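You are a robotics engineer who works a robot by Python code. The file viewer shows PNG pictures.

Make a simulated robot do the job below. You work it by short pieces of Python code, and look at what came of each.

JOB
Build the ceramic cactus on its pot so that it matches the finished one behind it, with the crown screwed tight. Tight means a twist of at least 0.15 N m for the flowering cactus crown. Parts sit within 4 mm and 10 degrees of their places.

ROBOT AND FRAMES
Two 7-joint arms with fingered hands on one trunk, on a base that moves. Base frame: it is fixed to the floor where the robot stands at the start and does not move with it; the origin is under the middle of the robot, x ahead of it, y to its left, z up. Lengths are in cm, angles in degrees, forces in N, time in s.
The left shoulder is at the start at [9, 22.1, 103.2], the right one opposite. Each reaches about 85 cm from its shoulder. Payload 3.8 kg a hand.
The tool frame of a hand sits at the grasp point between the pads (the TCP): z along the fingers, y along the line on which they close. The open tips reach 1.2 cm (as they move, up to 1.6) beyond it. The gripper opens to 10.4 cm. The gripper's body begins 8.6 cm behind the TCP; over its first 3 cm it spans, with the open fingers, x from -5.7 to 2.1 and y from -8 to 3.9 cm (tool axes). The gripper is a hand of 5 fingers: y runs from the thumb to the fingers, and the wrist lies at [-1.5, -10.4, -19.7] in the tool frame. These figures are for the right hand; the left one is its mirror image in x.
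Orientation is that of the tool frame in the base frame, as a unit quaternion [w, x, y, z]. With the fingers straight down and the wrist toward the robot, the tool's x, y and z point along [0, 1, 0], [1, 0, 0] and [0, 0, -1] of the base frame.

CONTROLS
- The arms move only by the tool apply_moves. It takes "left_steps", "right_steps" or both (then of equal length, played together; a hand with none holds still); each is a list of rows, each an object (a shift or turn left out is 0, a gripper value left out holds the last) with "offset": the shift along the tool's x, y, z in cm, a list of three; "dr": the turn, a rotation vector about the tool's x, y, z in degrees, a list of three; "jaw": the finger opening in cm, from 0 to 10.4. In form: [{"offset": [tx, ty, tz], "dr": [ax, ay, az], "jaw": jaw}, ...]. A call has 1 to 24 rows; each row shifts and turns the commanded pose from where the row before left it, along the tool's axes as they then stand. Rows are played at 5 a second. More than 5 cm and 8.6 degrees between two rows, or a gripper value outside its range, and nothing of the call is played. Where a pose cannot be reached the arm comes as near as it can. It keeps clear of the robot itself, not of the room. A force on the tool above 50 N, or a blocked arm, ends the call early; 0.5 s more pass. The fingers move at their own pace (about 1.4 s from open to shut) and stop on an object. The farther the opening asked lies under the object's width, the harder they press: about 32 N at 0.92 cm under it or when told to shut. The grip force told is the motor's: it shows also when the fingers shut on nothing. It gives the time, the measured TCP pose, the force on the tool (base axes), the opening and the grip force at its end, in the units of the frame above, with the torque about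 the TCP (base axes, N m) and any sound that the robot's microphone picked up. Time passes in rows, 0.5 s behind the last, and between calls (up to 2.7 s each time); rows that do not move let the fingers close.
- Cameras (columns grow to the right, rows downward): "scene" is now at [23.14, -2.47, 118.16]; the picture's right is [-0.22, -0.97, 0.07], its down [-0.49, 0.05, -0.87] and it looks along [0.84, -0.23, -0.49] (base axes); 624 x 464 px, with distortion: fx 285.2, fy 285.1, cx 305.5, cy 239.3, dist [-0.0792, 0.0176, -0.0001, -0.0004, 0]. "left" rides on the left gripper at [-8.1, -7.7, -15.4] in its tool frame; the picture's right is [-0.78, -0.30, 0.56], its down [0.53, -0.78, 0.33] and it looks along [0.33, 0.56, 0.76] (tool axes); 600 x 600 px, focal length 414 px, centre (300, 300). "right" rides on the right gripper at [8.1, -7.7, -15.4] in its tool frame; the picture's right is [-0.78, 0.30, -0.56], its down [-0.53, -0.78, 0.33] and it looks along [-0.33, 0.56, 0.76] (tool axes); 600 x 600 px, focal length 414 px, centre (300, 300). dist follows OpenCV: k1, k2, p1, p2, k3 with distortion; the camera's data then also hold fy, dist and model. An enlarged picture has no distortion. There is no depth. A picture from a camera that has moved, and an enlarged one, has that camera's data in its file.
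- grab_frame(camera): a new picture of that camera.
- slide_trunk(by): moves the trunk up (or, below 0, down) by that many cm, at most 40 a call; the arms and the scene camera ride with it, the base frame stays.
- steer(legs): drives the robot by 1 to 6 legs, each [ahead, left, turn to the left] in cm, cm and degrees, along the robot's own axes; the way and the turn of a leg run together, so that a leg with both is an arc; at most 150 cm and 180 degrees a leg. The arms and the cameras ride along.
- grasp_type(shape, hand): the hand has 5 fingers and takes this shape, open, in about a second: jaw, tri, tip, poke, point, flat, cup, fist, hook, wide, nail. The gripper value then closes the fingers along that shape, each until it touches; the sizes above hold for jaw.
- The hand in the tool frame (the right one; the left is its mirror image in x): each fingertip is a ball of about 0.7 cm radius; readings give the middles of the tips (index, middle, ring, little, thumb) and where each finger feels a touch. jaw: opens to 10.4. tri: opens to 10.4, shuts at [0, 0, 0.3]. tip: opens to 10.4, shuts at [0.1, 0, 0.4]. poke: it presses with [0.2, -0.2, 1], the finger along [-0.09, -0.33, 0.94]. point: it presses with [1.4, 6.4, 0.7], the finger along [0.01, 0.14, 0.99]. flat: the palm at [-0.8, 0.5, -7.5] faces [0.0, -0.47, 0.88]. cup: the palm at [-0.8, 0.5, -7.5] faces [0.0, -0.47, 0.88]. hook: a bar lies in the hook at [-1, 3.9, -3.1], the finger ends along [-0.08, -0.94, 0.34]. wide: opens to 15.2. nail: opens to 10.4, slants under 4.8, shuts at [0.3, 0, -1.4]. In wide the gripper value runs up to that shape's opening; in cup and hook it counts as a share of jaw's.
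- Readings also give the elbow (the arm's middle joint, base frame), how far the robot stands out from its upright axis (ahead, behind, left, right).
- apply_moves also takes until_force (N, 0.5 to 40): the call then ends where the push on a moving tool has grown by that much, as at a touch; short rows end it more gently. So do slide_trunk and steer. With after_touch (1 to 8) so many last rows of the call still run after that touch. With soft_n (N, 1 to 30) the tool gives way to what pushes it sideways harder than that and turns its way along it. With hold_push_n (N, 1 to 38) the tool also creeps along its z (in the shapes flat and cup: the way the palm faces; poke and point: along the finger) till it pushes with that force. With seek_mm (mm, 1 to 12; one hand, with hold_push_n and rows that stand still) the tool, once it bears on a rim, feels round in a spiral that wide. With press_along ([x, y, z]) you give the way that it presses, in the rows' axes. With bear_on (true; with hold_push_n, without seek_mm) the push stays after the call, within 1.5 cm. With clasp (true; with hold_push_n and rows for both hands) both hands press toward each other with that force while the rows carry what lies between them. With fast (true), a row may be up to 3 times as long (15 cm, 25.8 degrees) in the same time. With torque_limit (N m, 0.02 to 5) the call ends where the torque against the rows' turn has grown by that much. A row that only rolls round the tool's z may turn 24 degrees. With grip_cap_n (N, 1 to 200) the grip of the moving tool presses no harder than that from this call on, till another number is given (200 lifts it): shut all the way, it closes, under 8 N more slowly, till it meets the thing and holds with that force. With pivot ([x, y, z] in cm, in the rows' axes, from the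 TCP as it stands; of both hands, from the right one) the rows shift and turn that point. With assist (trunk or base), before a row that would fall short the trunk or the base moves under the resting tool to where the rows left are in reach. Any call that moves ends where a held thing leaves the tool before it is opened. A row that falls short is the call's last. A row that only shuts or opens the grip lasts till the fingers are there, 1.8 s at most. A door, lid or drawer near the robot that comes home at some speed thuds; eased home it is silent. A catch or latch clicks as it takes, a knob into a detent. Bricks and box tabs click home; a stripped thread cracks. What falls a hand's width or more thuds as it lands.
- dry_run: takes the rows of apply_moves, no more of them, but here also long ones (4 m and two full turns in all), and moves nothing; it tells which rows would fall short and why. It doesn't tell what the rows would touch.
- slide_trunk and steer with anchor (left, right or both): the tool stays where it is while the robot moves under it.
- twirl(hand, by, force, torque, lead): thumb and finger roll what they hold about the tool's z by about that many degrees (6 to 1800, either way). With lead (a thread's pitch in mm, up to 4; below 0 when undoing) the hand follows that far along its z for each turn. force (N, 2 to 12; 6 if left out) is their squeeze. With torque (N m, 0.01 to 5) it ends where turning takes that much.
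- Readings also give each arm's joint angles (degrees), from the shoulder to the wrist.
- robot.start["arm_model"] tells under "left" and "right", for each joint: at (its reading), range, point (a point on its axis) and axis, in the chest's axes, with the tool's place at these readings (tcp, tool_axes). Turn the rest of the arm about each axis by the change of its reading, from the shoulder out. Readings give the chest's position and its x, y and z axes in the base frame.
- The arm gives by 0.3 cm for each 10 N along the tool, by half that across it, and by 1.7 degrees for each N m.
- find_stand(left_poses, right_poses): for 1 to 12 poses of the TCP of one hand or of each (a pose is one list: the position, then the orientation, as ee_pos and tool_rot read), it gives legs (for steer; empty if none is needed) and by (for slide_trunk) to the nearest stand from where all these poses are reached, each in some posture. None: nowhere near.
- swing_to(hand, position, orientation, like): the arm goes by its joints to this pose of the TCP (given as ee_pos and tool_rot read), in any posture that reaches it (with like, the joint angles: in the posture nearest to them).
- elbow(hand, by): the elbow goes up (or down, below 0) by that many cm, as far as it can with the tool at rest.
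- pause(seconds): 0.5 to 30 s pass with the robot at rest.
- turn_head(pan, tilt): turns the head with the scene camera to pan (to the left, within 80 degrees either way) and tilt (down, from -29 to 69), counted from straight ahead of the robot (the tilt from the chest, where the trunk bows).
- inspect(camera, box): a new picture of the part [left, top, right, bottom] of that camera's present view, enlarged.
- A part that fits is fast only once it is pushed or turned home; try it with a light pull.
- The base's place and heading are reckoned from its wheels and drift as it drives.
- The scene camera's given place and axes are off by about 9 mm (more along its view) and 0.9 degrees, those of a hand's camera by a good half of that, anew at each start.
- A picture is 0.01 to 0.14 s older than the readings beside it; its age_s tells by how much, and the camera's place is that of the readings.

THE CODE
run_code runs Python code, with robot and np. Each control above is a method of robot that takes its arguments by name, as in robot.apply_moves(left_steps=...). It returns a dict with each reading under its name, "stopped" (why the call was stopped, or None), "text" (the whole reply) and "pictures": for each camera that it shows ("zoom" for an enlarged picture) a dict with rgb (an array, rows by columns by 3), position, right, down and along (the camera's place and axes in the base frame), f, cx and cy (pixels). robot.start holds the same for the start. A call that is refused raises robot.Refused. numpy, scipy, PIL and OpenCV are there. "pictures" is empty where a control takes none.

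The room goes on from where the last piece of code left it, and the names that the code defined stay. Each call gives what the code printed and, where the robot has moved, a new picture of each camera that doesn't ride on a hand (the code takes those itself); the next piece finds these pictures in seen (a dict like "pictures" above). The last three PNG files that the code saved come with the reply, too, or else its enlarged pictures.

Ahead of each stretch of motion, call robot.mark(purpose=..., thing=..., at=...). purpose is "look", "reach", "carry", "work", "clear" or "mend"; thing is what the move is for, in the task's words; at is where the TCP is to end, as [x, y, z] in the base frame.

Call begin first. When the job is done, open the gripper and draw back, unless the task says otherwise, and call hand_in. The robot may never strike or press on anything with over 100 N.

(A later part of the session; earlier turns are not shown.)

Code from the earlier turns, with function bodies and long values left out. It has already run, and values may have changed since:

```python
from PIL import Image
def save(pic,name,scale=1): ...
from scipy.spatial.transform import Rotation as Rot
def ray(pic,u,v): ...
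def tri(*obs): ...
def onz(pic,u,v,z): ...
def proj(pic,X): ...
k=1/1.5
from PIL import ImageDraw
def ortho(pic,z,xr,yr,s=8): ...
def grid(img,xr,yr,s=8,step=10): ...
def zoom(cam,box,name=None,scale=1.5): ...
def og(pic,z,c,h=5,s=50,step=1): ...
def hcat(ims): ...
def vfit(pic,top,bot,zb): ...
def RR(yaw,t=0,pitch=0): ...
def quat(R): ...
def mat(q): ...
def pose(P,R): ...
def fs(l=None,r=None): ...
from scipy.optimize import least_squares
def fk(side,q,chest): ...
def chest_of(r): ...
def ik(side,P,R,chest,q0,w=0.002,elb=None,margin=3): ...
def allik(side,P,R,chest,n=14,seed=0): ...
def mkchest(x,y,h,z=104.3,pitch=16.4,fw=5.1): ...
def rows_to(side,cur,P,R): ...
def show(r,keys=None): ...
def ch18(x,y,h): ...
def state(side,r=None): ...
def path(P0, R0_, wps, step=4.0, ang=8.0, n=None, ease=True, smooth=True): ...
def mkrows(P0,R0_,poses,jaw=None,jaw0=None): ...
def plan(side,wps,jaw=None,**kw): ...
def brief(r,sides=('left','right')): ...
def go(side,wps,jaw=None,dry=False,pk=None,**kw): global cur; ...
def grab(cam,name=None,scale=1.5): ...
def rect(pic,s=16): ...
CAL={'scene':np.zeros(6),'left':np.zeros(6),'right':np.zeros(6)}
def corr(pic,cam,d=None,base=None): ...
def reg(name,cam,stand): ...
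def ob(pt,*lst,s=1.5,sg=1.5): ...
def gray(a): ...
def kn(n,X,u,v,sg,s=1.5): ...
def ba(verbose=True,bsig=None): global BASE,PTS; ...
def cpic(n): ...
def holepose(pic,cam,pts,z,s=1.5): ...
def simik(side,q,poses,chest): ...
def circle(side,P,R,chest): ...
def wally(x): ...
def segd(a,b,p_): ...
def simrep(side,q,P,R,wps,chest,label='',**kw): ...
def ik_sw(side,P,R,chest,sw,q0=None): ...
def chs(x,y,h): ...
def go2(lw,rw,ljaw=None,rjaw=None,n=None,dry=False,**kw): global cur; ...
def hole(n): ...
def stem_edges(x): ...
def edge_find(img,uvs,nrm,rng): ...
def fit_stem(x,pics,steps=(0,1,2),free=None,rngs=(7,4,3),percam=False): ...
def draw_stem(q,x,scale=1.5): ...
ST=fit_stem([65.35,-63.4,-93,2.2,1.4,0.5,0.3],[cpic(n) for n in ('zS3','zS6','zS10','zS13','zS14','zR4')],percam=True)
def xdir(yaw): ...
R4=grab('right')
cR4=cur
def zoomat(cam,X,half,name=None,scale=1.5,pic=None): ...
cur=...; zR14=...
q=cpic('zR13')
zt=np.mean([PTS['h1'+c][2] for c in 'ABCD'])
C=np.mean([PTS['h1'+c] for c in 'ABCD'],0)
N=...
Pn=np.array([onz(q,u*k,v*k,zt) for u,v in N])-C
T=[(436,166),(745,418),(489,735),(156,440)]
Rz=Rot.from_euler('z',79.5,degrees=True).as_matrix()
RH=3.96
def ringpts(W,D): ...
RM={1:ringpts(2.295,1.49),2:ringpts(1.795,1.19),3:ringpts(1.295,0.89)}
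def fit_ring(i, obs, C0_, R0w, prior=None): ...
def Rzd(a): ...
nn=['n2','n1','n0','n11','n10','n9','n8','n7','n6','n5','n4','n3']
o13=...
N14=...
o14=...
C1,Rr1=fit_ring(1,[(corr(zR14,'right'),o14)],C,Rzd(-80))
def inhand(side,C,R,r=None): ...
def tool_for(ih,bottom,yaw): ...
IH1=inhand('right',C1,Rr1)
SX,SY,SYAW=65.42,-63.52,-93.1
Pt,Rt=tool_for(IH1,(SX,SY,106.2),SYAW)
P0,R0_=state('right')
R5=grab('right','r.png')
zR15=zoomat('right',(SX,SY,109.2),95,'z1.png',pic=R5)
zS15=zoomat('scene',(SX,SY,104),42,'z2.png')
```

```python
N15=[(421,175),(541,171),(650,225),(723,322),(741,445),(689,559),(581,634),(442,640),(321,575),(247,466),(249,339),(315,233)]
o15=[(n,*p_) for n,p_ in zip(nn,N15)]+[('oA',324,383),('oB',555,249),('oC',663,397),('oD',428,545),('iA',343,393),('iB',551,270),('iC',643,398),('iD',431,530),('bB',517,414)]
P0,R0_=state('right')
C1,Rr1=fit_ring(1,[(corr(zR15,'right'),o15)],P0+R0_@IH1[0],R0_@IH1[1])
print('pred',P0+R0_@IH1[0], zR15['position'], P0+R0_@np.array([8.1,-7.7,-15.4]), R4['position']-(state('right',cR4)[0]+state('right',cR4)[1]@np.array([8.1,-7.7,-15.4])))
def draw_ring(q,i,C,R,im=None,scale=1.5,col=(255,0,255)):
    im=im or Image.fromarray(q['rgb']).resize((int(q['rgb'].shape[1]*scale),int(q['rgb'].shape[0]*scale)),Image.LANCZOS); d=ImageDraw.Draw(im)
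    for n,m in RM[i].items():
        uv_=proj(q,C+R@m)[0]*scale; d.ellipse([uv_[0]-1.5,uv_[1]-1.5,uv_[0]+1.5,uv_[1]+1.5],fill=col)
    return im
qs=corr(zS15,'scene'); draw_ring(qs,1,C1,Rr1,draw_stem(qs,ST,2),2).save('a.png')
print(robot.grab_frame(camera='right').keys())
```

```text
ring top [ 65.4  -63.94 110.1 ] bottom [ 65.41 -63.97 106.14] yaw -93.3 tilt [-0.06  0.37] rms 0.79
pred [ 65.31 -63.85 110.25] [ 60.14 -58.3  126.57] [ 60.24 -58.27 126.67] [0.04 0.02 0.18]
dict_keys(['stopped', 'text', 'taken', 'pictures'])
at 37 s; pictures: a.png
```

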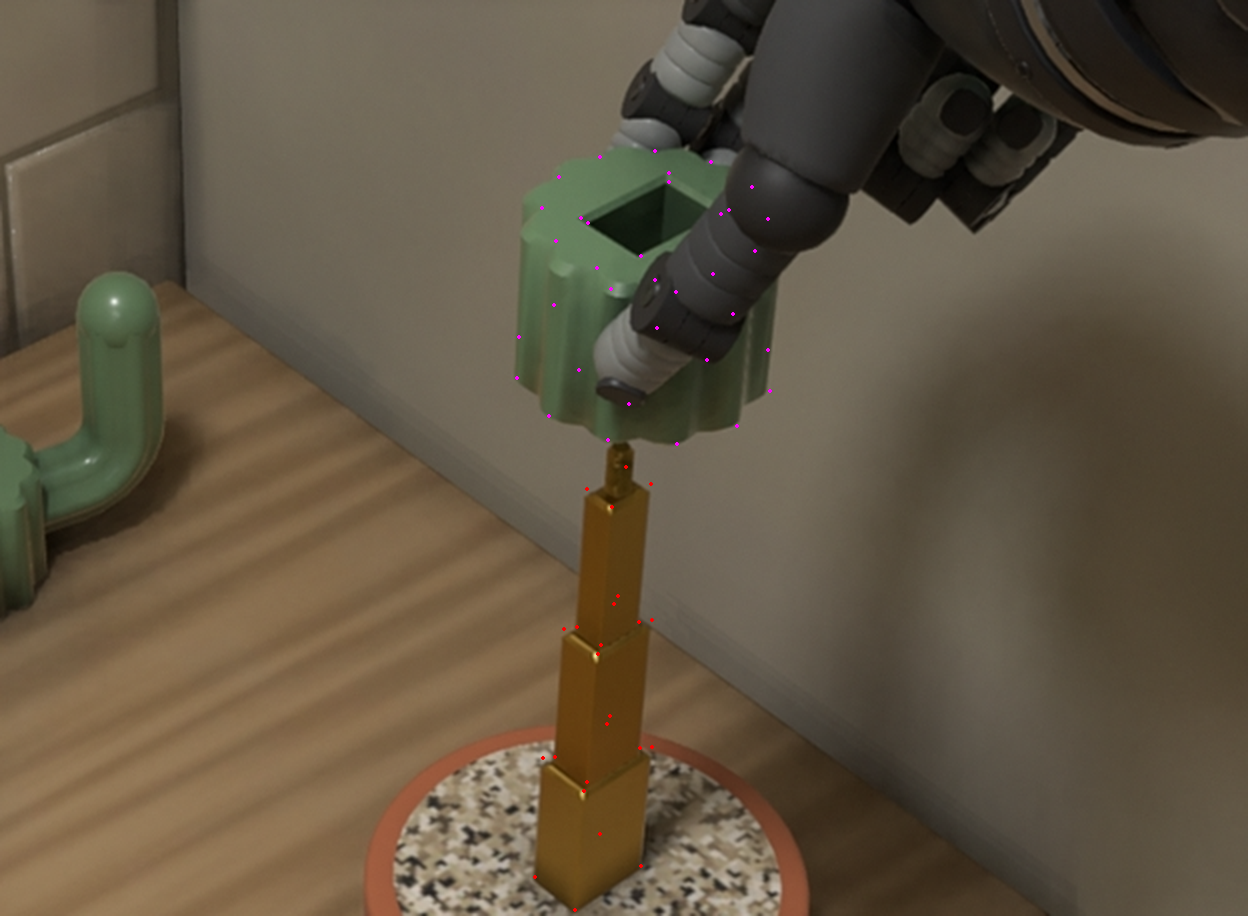

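```python
def delta(side,wps,**kw):
    # wps: list of (dP, drot vector in base axes, deg) from the present pose
    P0,R0_=state(side); W=[]
    for w in wps:
        dR=Rot.from_rotvec(np.radians(w[1] if len(w)>1 else (0,0,0))).as_matrix(); W.append((P0+np.array(w[0],float),dR@R0_))
    return go(side,W,**kw)
dx=np.array([SX,SY])-(C1-RH*Rr1[:,2])[:2]; print(dx)
delta('right',[((dx[0],dx[1],-1.2),(0.2,0,0.2)),((dx[0],dx[1],-6.0),(0.2,0,0.2))],pk=dict(step=1.2,smooth=False,ease=False),until_force=3)
R6=grab('right'); zR16=zoomat('right',(SX,SY,103.5),95,'z1.png',pic=R6); cR6=cur
zS16=zoomat('scene',(SX,SY,99),42,'z2.png')
```

```text
[0.01 0.45]
t 40.3 stopped: None base [24.69, -15.96, -0.1] out [46.3, 38.8, 54.7, 55.0]
  right [65.17, -63.46, 103.15] yaw -54.6 z [ 0.41  0.29 -0.87] F [0.1, -0.2, -2.2] T [0.02, -0.01, -0.02] w 4.06 g 20.4 elb [18.26, -57.7, 111.02] q [-26.0, 38.6, 34.4, 121.8, 34.5, -64.4, 62.9]
  | left_touch: [[-0.71, 2.4, 0.45], [0.95, 2.44, 0.42], -, -, [0.01, -2.57, 0.27]]
  | right_touch: [[0.83, 2.22, 0.41], [-0.74, 2.34, 0.45], -, -, [0.02, -2.77, 0.3]]
  | right joints allow a turn about the tool's z of: [120.0, -210.0]
at 40 s; pictures: scene, z1.png, z2.png
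```

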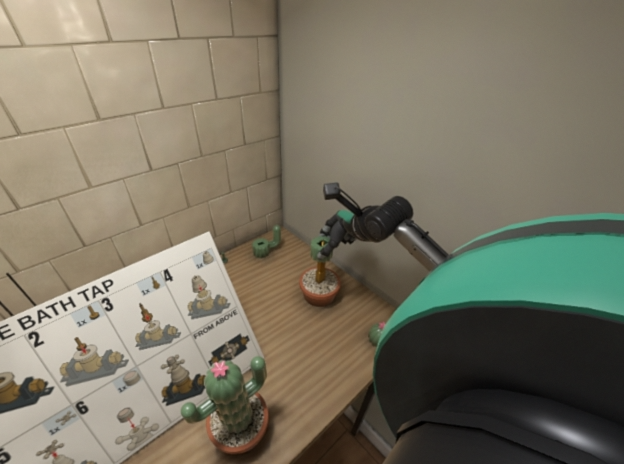

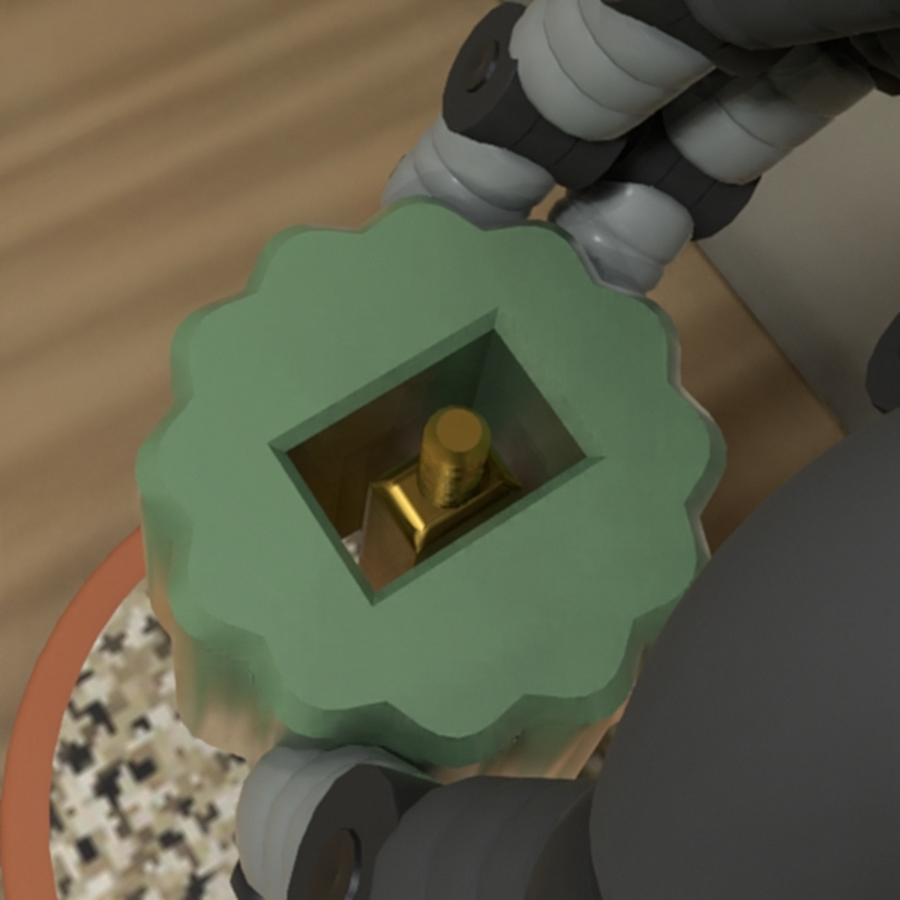

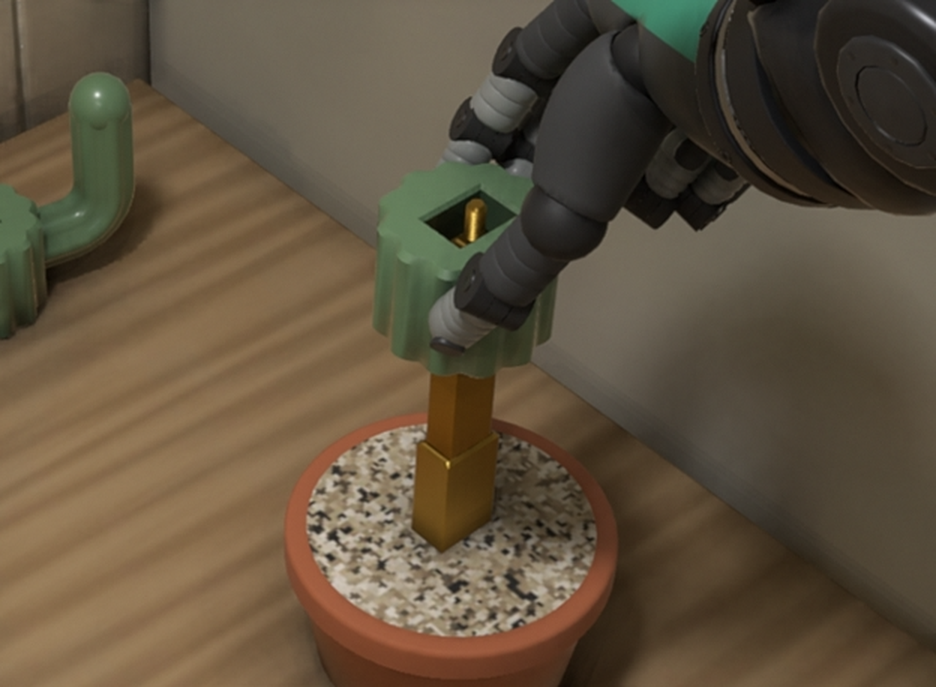

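```python
N16=[(362,233),(483,229),(591,283),(664,381),(683,504),(632,619),(523,694),(385,702),(263,637),(189,527),(190,399),(256,293)]
o16=[(n,*p_) for n,p_ in zip(nn,N16)]+[('oA',267,443),('oB',498,307),('oC',605,457),('oD',371,606),('iA',286,453),('iB',493,329),('iC',585,457),('iD',374,591)]
P0,R0_=state('right'); q=corr(zR16,'right')
C1,Rr1=fit_ring(1,[(q,o16)],P0+R0_@IH1[0],R0_@IH1[1])
print('tip',onz(q,459*k,430*k,104.55), tri((q,459*k,430*k),(corr(zS16,'scene'),476*k,203*k)))
Pc=np.array([onz(q,u*k,v*k,103.1) for u,v in ((371,488),(416,553),(521,486))]); print(Pc,(Pc[0]+Pc[2])/2,np.degrees(np.arctan2(*(Pc[2]-Pc[1])[[1,0]])),np.degrees(np.arctan2(*(Pc[0]-Pc[1])[[1,0]])))
qs=corr(zS16,'scene'); draw_ring(qs,1,C1,Rr1,draw_stem(qs,ST,2),2).save('a.png')
```

```text
ring top [ 65.37 -63.28 103.94] bottom [ 65.45 -63.34  99.99] yaw -93.0 tilt [-1.18  0.85] rms 0.80
tip [ 65.24 -63.37 104.55] (array([ 65.3 , -63.38, 104.44]), [0.04, 0.04])
[[ 65.66 -62.81 103.1 ]
 [ 64.91 -62.78 103.1 ]
 [ 64.85 -63.98 103.1 ]] [ 65.26 -63.39 103.1 ] -92.88754390834247 -2.0616077755785254
at 40 s; pictures: a.png
```

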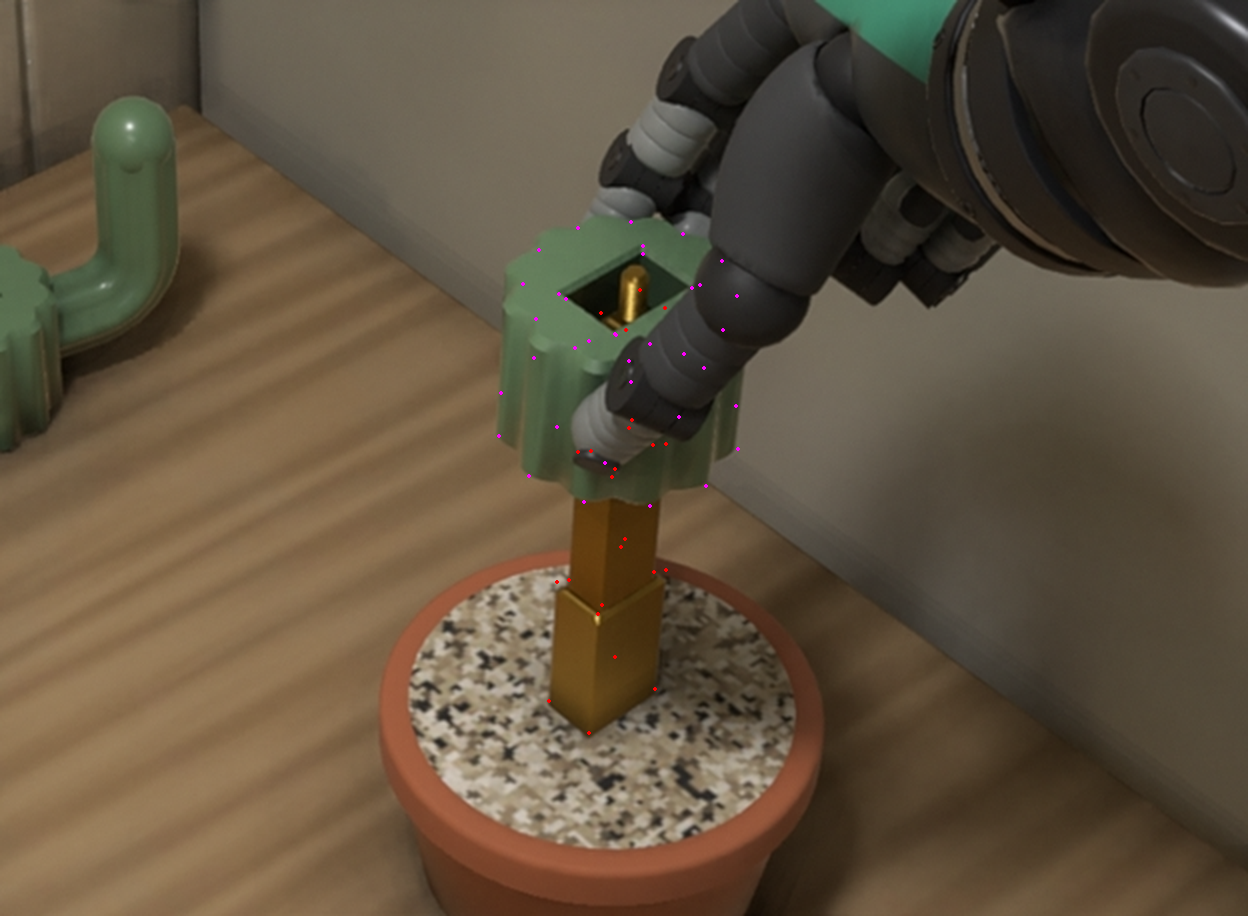

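```python
delta('right',[((-0.11,-0.08,-0.7),(0.5,0.5,0)),((-0.11,-0.08,-8.75),(0.5,0.5,0))],pk=dict(step=0.8,smooth=False,ease=False),until_force=4)
R7=grab('right'); zR17=zoomat('right',(SX,SY,96),110,'z1.png',pic=R7); cR7=cur
zS17=zoomat('scene',(SX,SY,96),42,'z2.png')
```

```text
t 43.3 stopped: stopped in row 8 (right hand): the force on the tool changed by as much as was asked; the commanded pose now lies on the row's line, as far along as the tool got base [24.69, -15.96, -0.1] out [46.3, 38.8, 54.7, 55.1]
  right [65.25, -63.69, 97.96] yaw -54.6 z [ 0.4   0.29 -0.87] F [-1.3, -0.7, -1.8] T [-0.03, 0.02, 0.01] w 4.04 g 19.9 elb [17.96, -56.26, 109.69] q [-26.0, 35.4, 29.8, 116.9, 31.0, -57.8, 61.2]
  | left_touch: [[-0.67, 2.38, 0.34], [0.88, 2.51, 0.4], -, -, [0.07, -2.61, 0.36]]
  | right_touch: [[0.81, 2.22, 0.47], [-0.82, 2.29, 0.45], -, -, [0.06, -2.93, 0.32]]
  | right joints allow a turn about the tool's z of: [120.0, -40.0]
  | stopped in row 8 (right hand): the force on the tool changed by as much as was asked; the commanded pose now lies on the row's line, as far along as the tool got
at 43 s; pictures: scene, z1.png, z2.png
```

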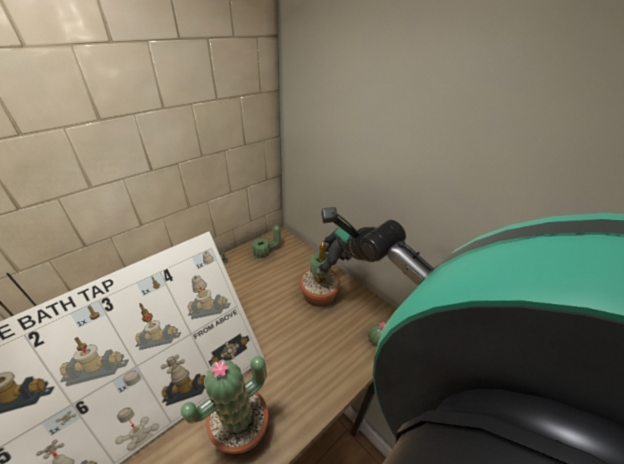

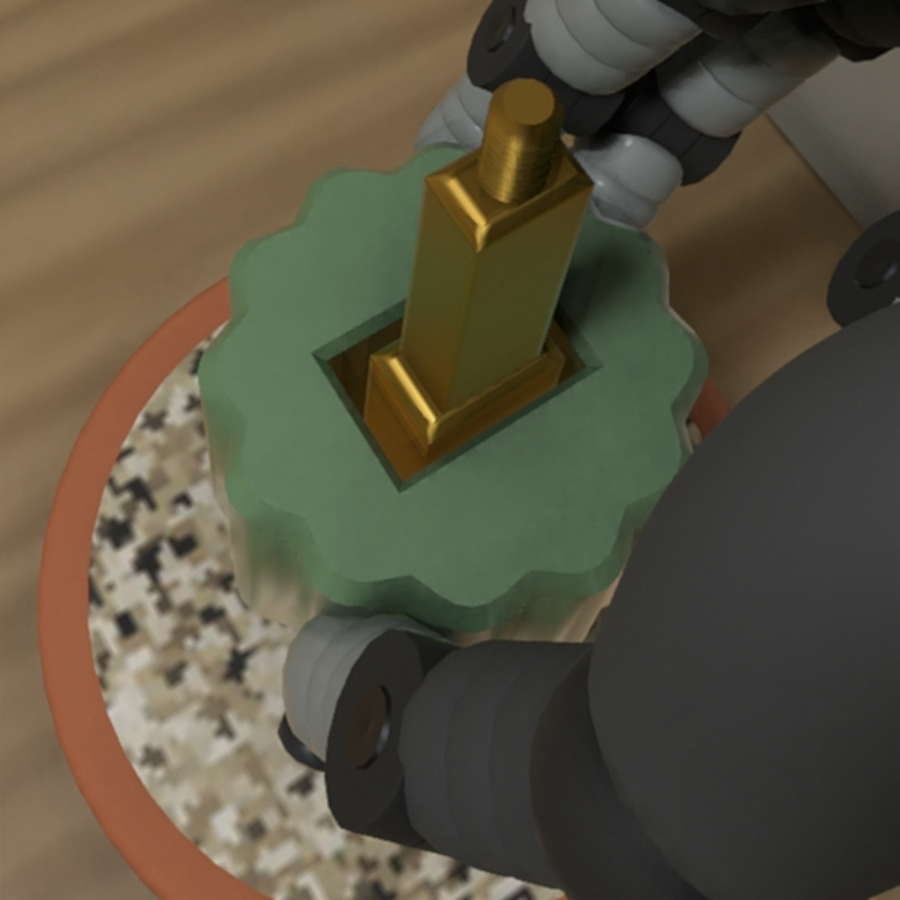

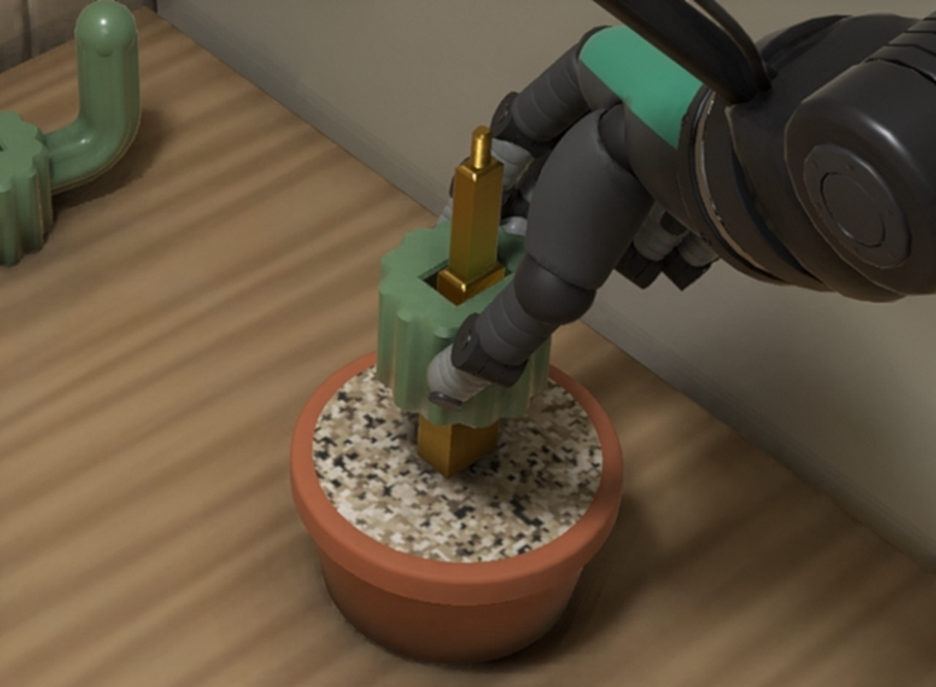

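```python
q=corr(zR17,'right'); P0,R0_=state('right')
o17=[('n2',396,171),('n11',664,303),('n10',671,407),('n9',627,507),('n8',532,569),('n7',413,576),('n6',308,519),('n5',244,425),('n4',246,315),('n3',304,221),('oA',311,356),('oC',603,365),('oD',401,493),('iA',329,363),('iC',585,366),('iD',404,480)]
o17=[o for o in o17 if o[0] not in('n2','n11')]
C1,Rr1=fit_ring(1,[(q,o17)],P0+R0_@IH1[0],R0_@IH1[1],prior=[9,9,9,1,1,9])
for zz,pp in ((99.12,((369,358),(428,455),(563,360))),(103.1,((426,180),(477,254),(592,182)))):
    Pc=np.array([onz(q,u*k,v*k,zz) for u,v in pp]); print((Pc[0]+Pc[2])/2,np.linalg.norm(Pc[2]-Pc[1]),np.linalg.norm(Pc[0]-Pc[1]),np.degrees(np.arctan2(*(Pc[2]-Pc[1])[[1,0]])),np.degrees(np.arctan2(*(Pc[0]-Pc[1])[[1,0]])))
print('tip',onz(q,528*k,103*k,104.55), tri((q,528*k,103*k),(corr(zS17,'scene'),482*k,130*k)))
qs=corr(zS17,'scene'); draw_ring(qs,1,C1,Rr1,draw_stem(qs,ST,2),2).save('a.png')
```

```text
ring top [ 65.5  -63.41  98.87] bottom [ 65.47 -63.4   94.91] yaw -93.3 tilt [ 0.51 -0.21] rms 0.87
[ 65.4  -63.42  99.12] 1.7399626876091896 1.1767496773023531 -90.39869135476617 -5.185612782305276
[ 65.41 -63.45 103.1 ] 1.2037514068543815 0.7847735965984619 -91.54215005397617 -4.120955162843104
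tip [ 65.36 -63.39 104.55] (array([ 65.46, -63.51, 104.29]), [0.0, 0.0])
at 43 s; pictures: a.png
```

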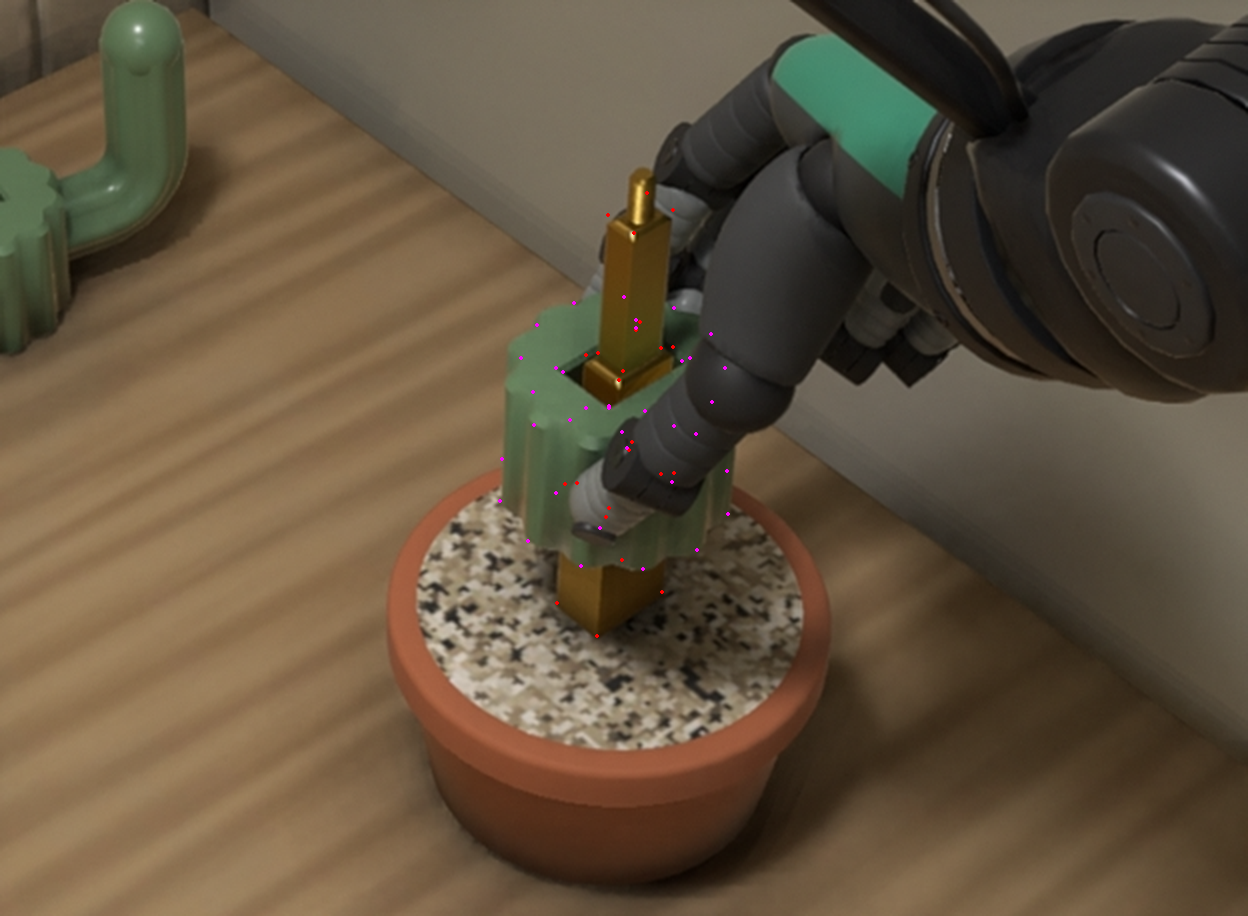

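```python
delta('right',[((-0.09,-0.03,-0.4),),((-0.12,-0.03,-3.75),)],pk=dict(step=0.5,smooth=False,ease=False),until_force=6)
R8=grab('right'); zR18=zoomat('right',(SX,SY,96),130,'z1.png',pic=R8); cR8=cur
zS18=zoomat('scene',(SX,SY,96),42,'z2.png')
```

```text
t 45.4 stopped: None base [24.69, -15.95, -0.1] out [46.3, 38.8, 54.8, 55.1]
  right [65.11, -63.63, 94.47] yaw -54.5 z [ 0.4   0.3  -0.87] F [-0.3, -1.3, 3.3] T [-0.02, -0.03, -0.04] w 4.03 g 19.9 elb [17.96, -55.1, 109.19] q [-25.6, 33.1, 26.8, 112.6, 28.7, -52.5, 60.0]
  | left_touch: [[-0.71, 2.35, 0.46], [0.85, 2.52, 0.45], -, -, [0.04, -2.52, 0.32]]
  | right_touch: [[0.81, 2.14, 0.46], [-0.78, 2.25, 0.53], -, -, [0.12, -2.89, 0.32]]
  | right joints allow a turn about the tool's z of: [130.0, -30.0]
at 45 s; pictures: scene, z1.png, z2.png
```

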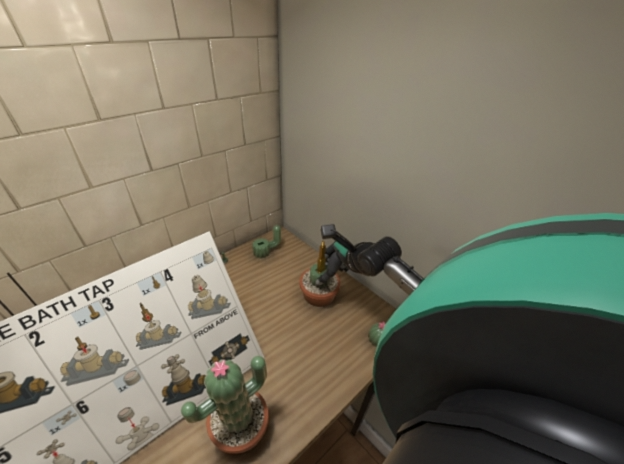

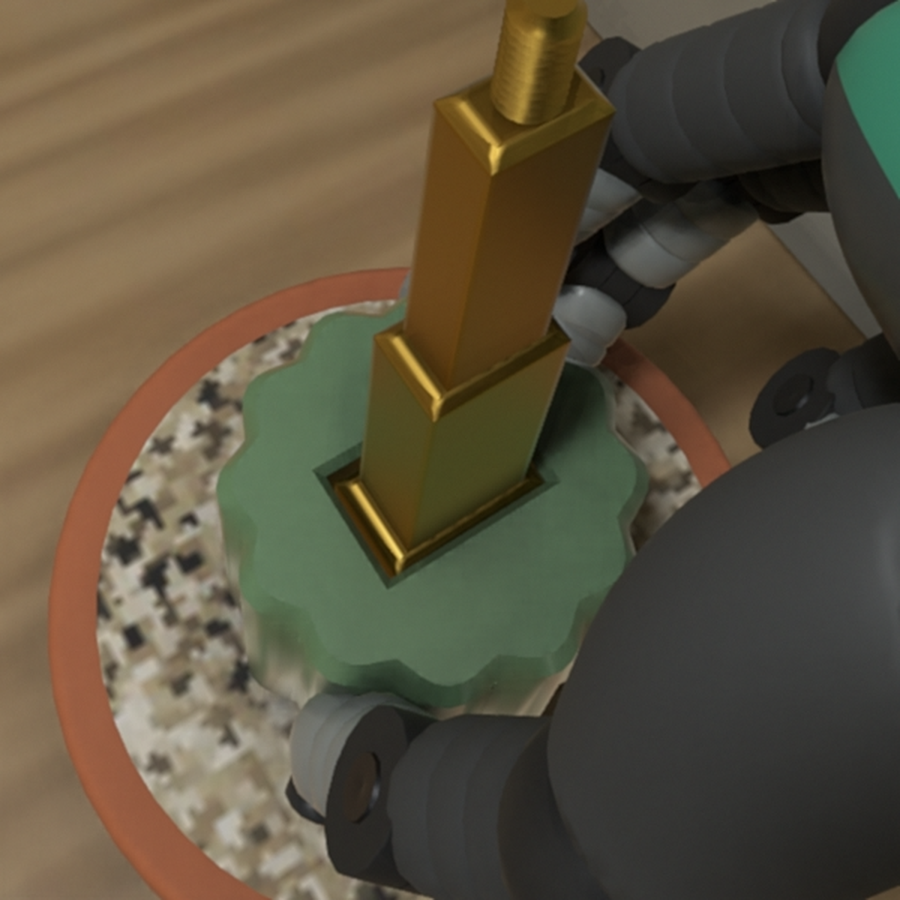

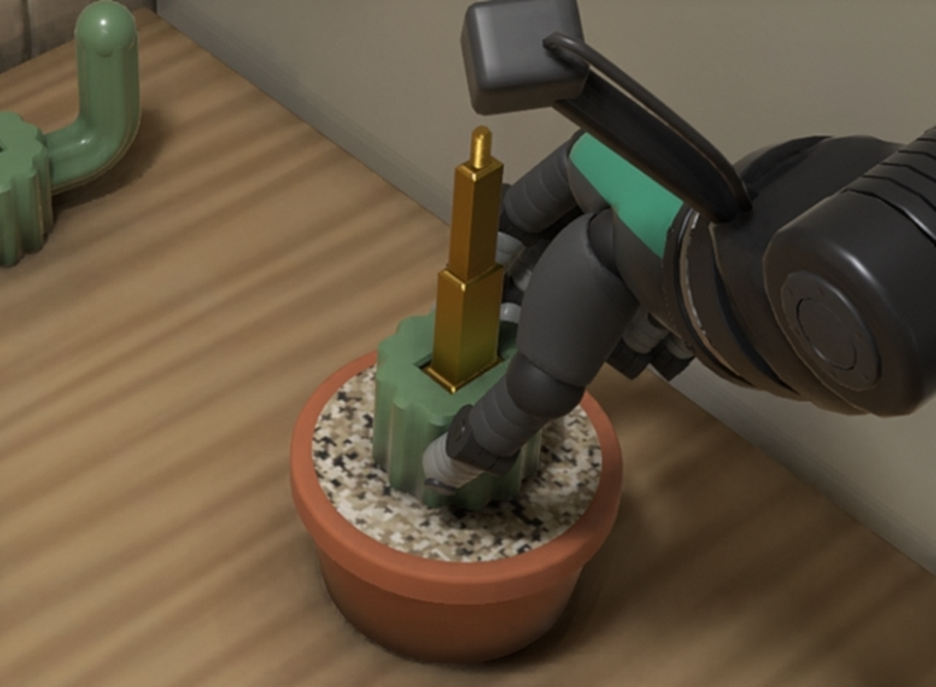

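```python
reg('R5','right',2); r5,r3,r2=cpic('R5'),cpic('R3'),cpic('R2')
print('tile corner',tri((r3,420*k,241*k),(r2,522*k,123*k),(r5,130*k,168*k)), tri((r3,470*k,342*k),(r2,548*k,226*k),(r5,260*k,296*k)))
print('table back right corner',tri((r5,330*k,340*k),(cpic('zS13'),407*k,31*k)))
STEM=np.array([65.36,-63.43,104.5]); SX,SY=65.38,-63.45
ch=chest_of(cur); P0,R0_=state('right'); G2=np.array([89.35,-62.81,89.1])
W2=[(P0+[0,0,13.5],R0_),((77,-62.5,109),RR(-20,10)),((87,-62.8,103),RR(0)),(G2+[0,0,8],RR(0))]
s=simrep('right',cur['right_joint angles'],P0,R0_,W2,ch,'hover2')
for dz in (4,5):
    c=mkchest(24.8,-16,0,z=131.4-dz,pitch=0.9+0.3*dz,fw=-2.5+0.13*dz)
    s2=simrep('right',s[0],s[1]-[0,0,dz],s[2],[(G2,RR(0))],c,'pick2')
    s3=simrep('right',*s2,[(G2+[-1,0,10],RR(0)),((76,-62.5,110),RR(8)),((65.4,-63.5,109),RR(11.7))],c,'over2')
    s4=simrep('right',*s3,[((65.4,-63.5,98.4),RR(11.7))],c,'seat2')
go('right',W2,jaw=7.4,dry=True)
```

```text
tile corner (array([ 99.23, -66.43, 103.77]), [0.09, 0.03, 0.06]) (array([ 98.7 , -72.44,  91.17]), [0.25, 0.11, 0.17])
table back right corner (array([ 96.1 , -77.16,  85.89]), [0.02, 0.02])
hover2 n 14 maxerr 0.00 q [ 55.  35. -22.  37.  49. -54. -19.] elb [ 48. -54. 119.] elbow-wall 11.0 wrist-wall 13.0 forearm-stem 13.7 arm-model 27.0 minElbZ 109 j6min -72
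pick2 n 1 maxerr 0.00 q [ 55.  33. -21.  33.  50. -50. -23.] elb [ 48. -53. 114.] elbow-wall 22.9 wrist-wall 13.1 forearm-stem 7.5 arm-model 24.3 minElbZ 114 j6min -50
over2 n 11 maxerr 0.00 q [ -2.  54.  35. 109.  68. -89. -13.] elb [ 28. -63. 111.] elbow-wall 11.1 wrist-wall 9.3 forearm-stem 8.3 arm-model 25.1 minElbZ 111 j6min -89
seat2 n 4 maxerr 0.00 q [-10.  44.  32. 107.  61. -78. -20.] elb [ 25. -60. 107.] elbow-wall 13.0 wrist-wall 9.3 forearm-stem 17.2 arm-model 33.4 minElbZ 107 j6min -87
pick2 n 1 maxerr 0.00 q [ 54.  34. -21.  36.  50. -51. -20.] elb [ 48. -54. 113.] elbow-wall 22.4 wrist-wall 13.1 forearm-stem 7.0 arm-model 24.4 minElbZ 113 j6min -51
over2 n 11 maxerr 0.00 q [ -0.  54.  35. 109.  68. -91. -13.] elb [ 29. -63. 110.] elbow-wall 11.1 wrist-wall 9.3 forearm-stem 7.9 arm-model 25.1 minElbZ 110 j6min -91
seat2 n 4 maxerr 0.00 q [ -8.  44.  33. 108.  61. -80. -20.] elb [ 26. -60. 106.] elbow-wall 13.0 wrist-wall 9.3 forearm-stem 17.2 arm-model 32.8 minElbZ 106 j6min -89
14 every row is in reach
right fingertips at the last pose, as now bent (base frame): [[91.9, -61.9, 96.4], [92.0, -63.7, 96.3], [88.9, -65.3, 103.3], [88.8, -66.5, 103.8], [86.0, -62.8, 96.4]]
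at 45 s; pictures: scene
```

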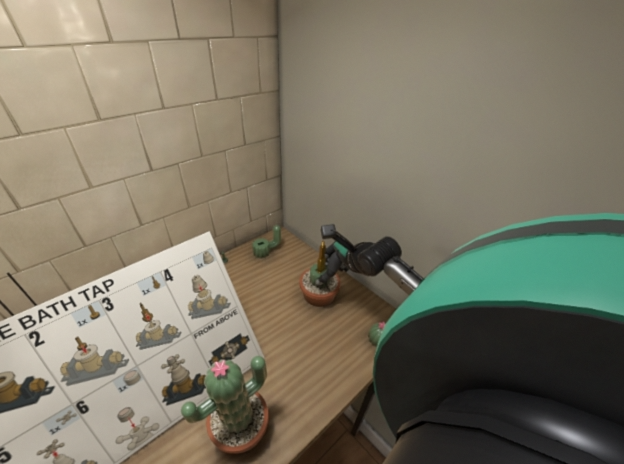

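```python
robot.mark(purpose='clear',thing='plain cactus ring',at=(P0+[0,0,13.5]).tolist())
cur=robot.apply_moves(right_steps=[{'jaw':7.4}]); brief(cur,('right',))
robot.mark(purpose='reach',thing='long-arm cactus ring',at=G2.tolist())
go('right',W2,pk=dict(step=3.5))
R9=grab('right','r.png'); zR19=zoomat('right',(89.35,-62.8,89.9),75,'z1.png',pic=R9); cR9=cur
print(proj(corr(zR19,'right'),[PTS['h2'+c] for c in 'ABCD'])*1.5)
zS19=zoomat('scene',(72,-63,100),70,'z2.png')
```

```text
t 47.9 stopped: None base [24.69, -15.96, -0.1] out [46.3, 38.8, 54.7, 55.3]
  right [65.13, -63.63, 94.47] yaw -54.5 z [ 0.4   0.3  -0.87] F [-0.4, -0.5, 0.4] T [0.01, -0.03, -0.04] w 7.65 g 0.0 elb [17.94, -55.02, 108.69] q [-25.6, 33.0, 26.8, 112.7, 28.6, -52.6, 60.0]
  | left_mean force: [-0.09, 0.16, -1.9]
  | left_touch: [[-0.73, 2.35, 0.45], [0.83, 2.51, 0.39], -, -, [-0.12, -2.56, 0.31]]
  | right_mean force: [-0.01, -0.06, 0.05]
  | right joints allow a turn about the tool's z of: [130.0, -30.0]
t 51.4 stopped: None base [24.69, -15.95, -0.1] out [71.8, 38.8, 54.7, 53.0]
  right [89.19, -62.95, 96.72] yaw 0.0 z [ 0.    0.01 -1.  ] F [0.0, 0.1, -0.3] T [-0.01, -0.01, 0.0] w 7.65 g 0.1 elb [47.6, -54.24, 119.42] q [55.8, 35.9, -26.7, 36.8, 53.5, -53.0, -18.6]
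  | left_touch: [[-0.74, 2.42, 0.42], [0.79, 2.51, 0.4], -, -, [0.15, -2.62, 0.35]]
  | right joints allow a turn about the tool's z of: [70.0, -10.0]
[[419.63 322.66]
 [565.73 461.86]
 [483.32 580.29]
 [331.49 438.6 ]]
at 51 s; pictures: scene, r.png, z1.png, z2.png
```

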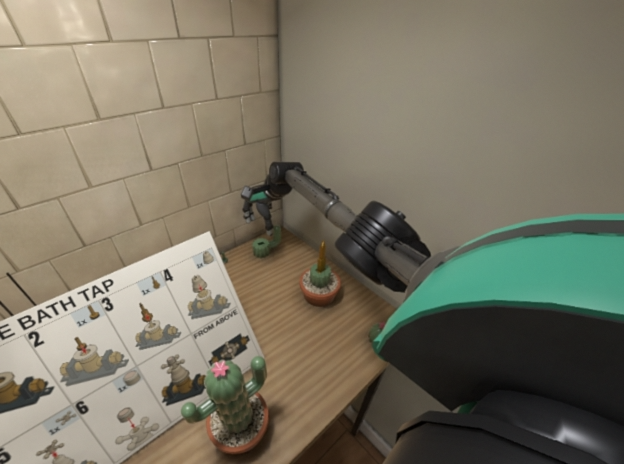

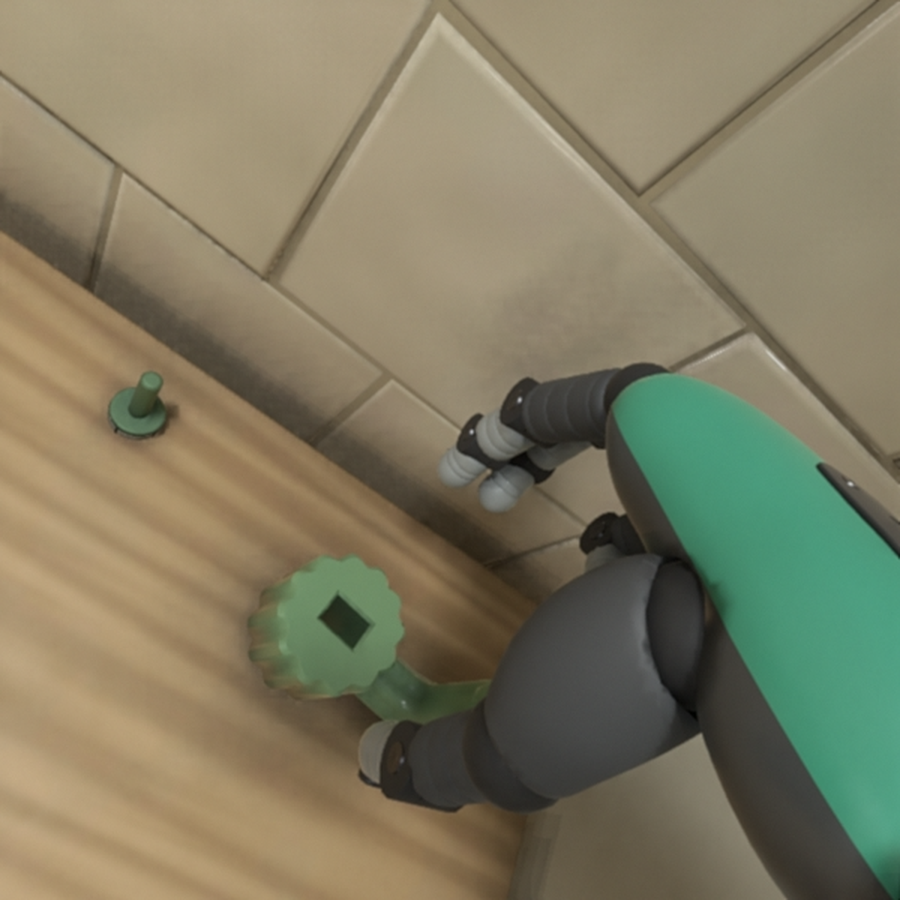

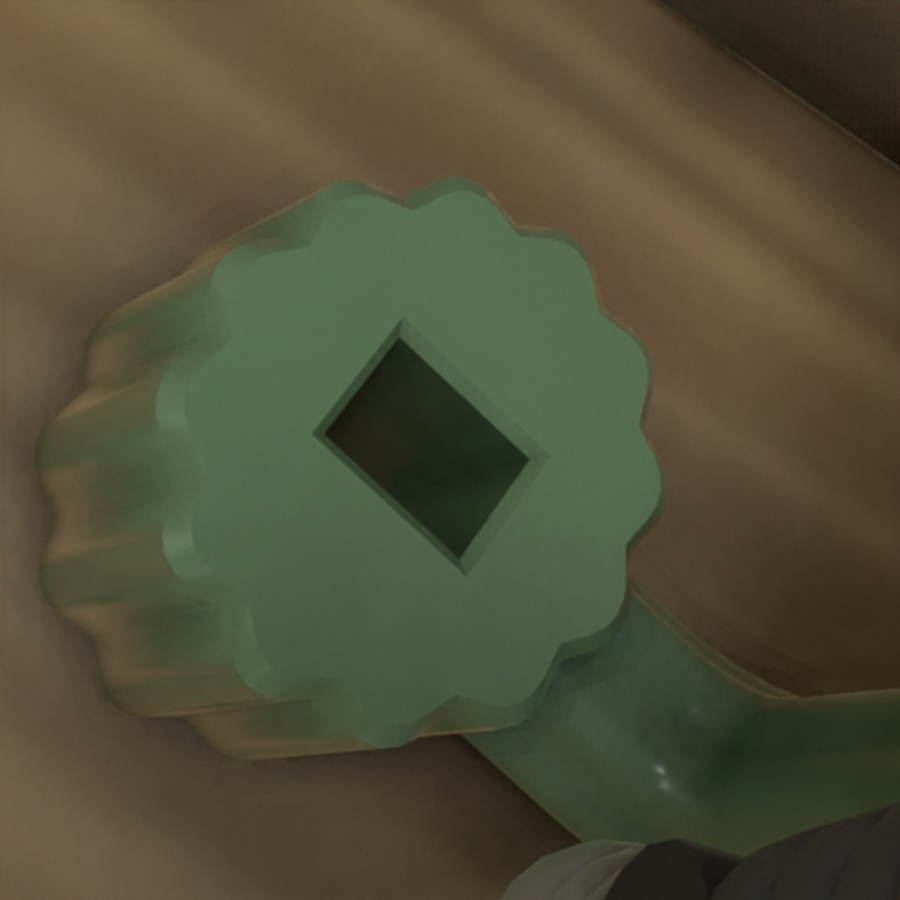

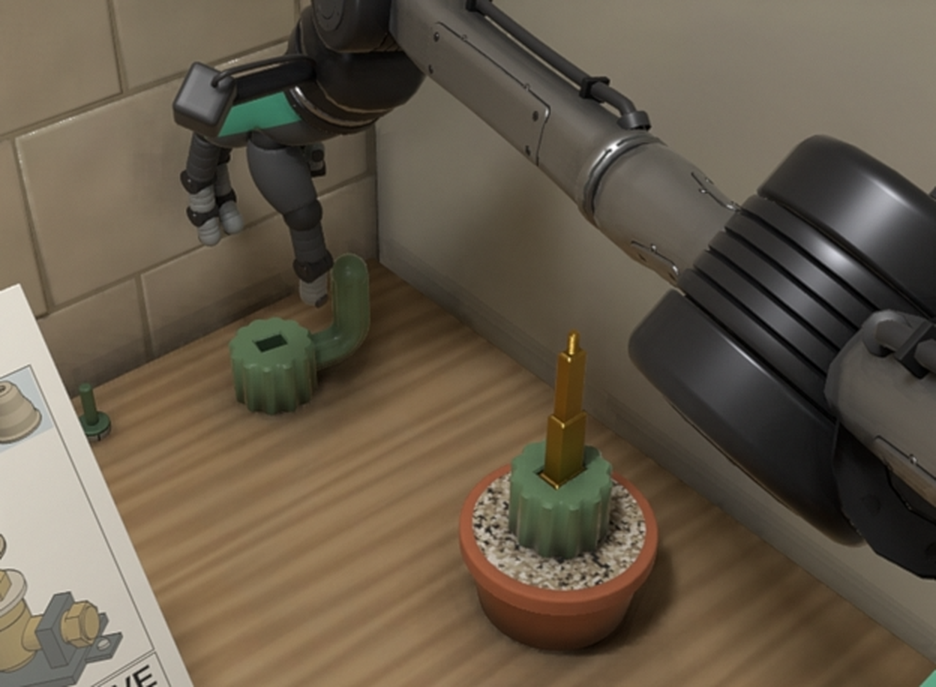

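```python
c2,a2,w2,d2=holepose(zR19,'right',[(551,455),(467,577),(312,434),(403,318)],89.9); print(c2,a2,w2,d2)
cur=robot.slide_trunk(by=-4,anchor='left'); brief(cur); print(cur['chest position'])
G2=np.array([c2[0]*0.7+89.35*0.3,c2[1]*0.7-62.81*0.3,89.15]); print(G2)
go('right',[(G2+[0,0,2],RR(0.5)),(G2,RR(0.5))],pk=dict(step=1.5,smooth=False,ease=False),until_force=5)
zR20=zoomat('right',(89.35,-62.8,89.3),95,'z2.png'); cR20=cur
zS20=zoomat('scene',(89,-64,92),39,'z1.png')
```

```text
[ 89.32 -62.64  89.9 ] -104.27350780208235 2.022530599731729 1.4321653414109328
t 52.8 stopped: None base [24.69, -15.96, -0.1] out [71.9, 38.8, 54.3, 52.9]
  left [65.1, 0.78, 116.07] yaw -45.3 z [-0. -0. -1.] F [-0.3, -0.5, -1.4] T [-0.02, 0.0, 0.01] w 4.04 g 20.1 elb [40.83, 30.33, 117.92] q [48.3, 58.4, -24.9, 126.7, 81.2, -86.2, 8.3]
  right [89.14, -62.8, 92.87] yaw -0.2 z [ 0.  0. -1.] F [0.5, 0.2, -0.1] T [0.02, -0.05, -0.01] w 7.65 g 0.0 elb [47.76, -53.0, 113.97] q [52.7, 32.8, -13.1, 40.7, 42.9, -56.9, -20.1]
  | left_touch: [[-0.73, 2.42, 0.43], [0.78, 2.5, 0.39], -, -, [-0.02, -2.57, 0.3]]
[22.68, -16.0, 127.51]
[ 89.33 -62.69  89.15]
t 54.8 stopped: None base [24.69, -15.96, -0.1] out [72.0, 38.8, 54.3, 53.0]
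  right [89.46, -62.59, 89.07] yaw 0.6 z [-0.    0.01 -1.  ] F [0.0, 1.1, -0.6] T [-0.01, 0.04, 0.01] w 7.65 g 0.1 elb [48.67, -51.97, 114.09] q [54.6, 30.0, -13.0, 31.3, 44.0, -51.1, -25.7]
  | left_touch: [[-0.71, 2.33, 0.42], [0.75, 2.55, 0.32], -, -, [0.04, -2.66, 0.28]]
  | right joints allow a turn about the tool's z of: [70.0, -10.0]
at 55 s; pictures: scene, z2.png, z1.png
```

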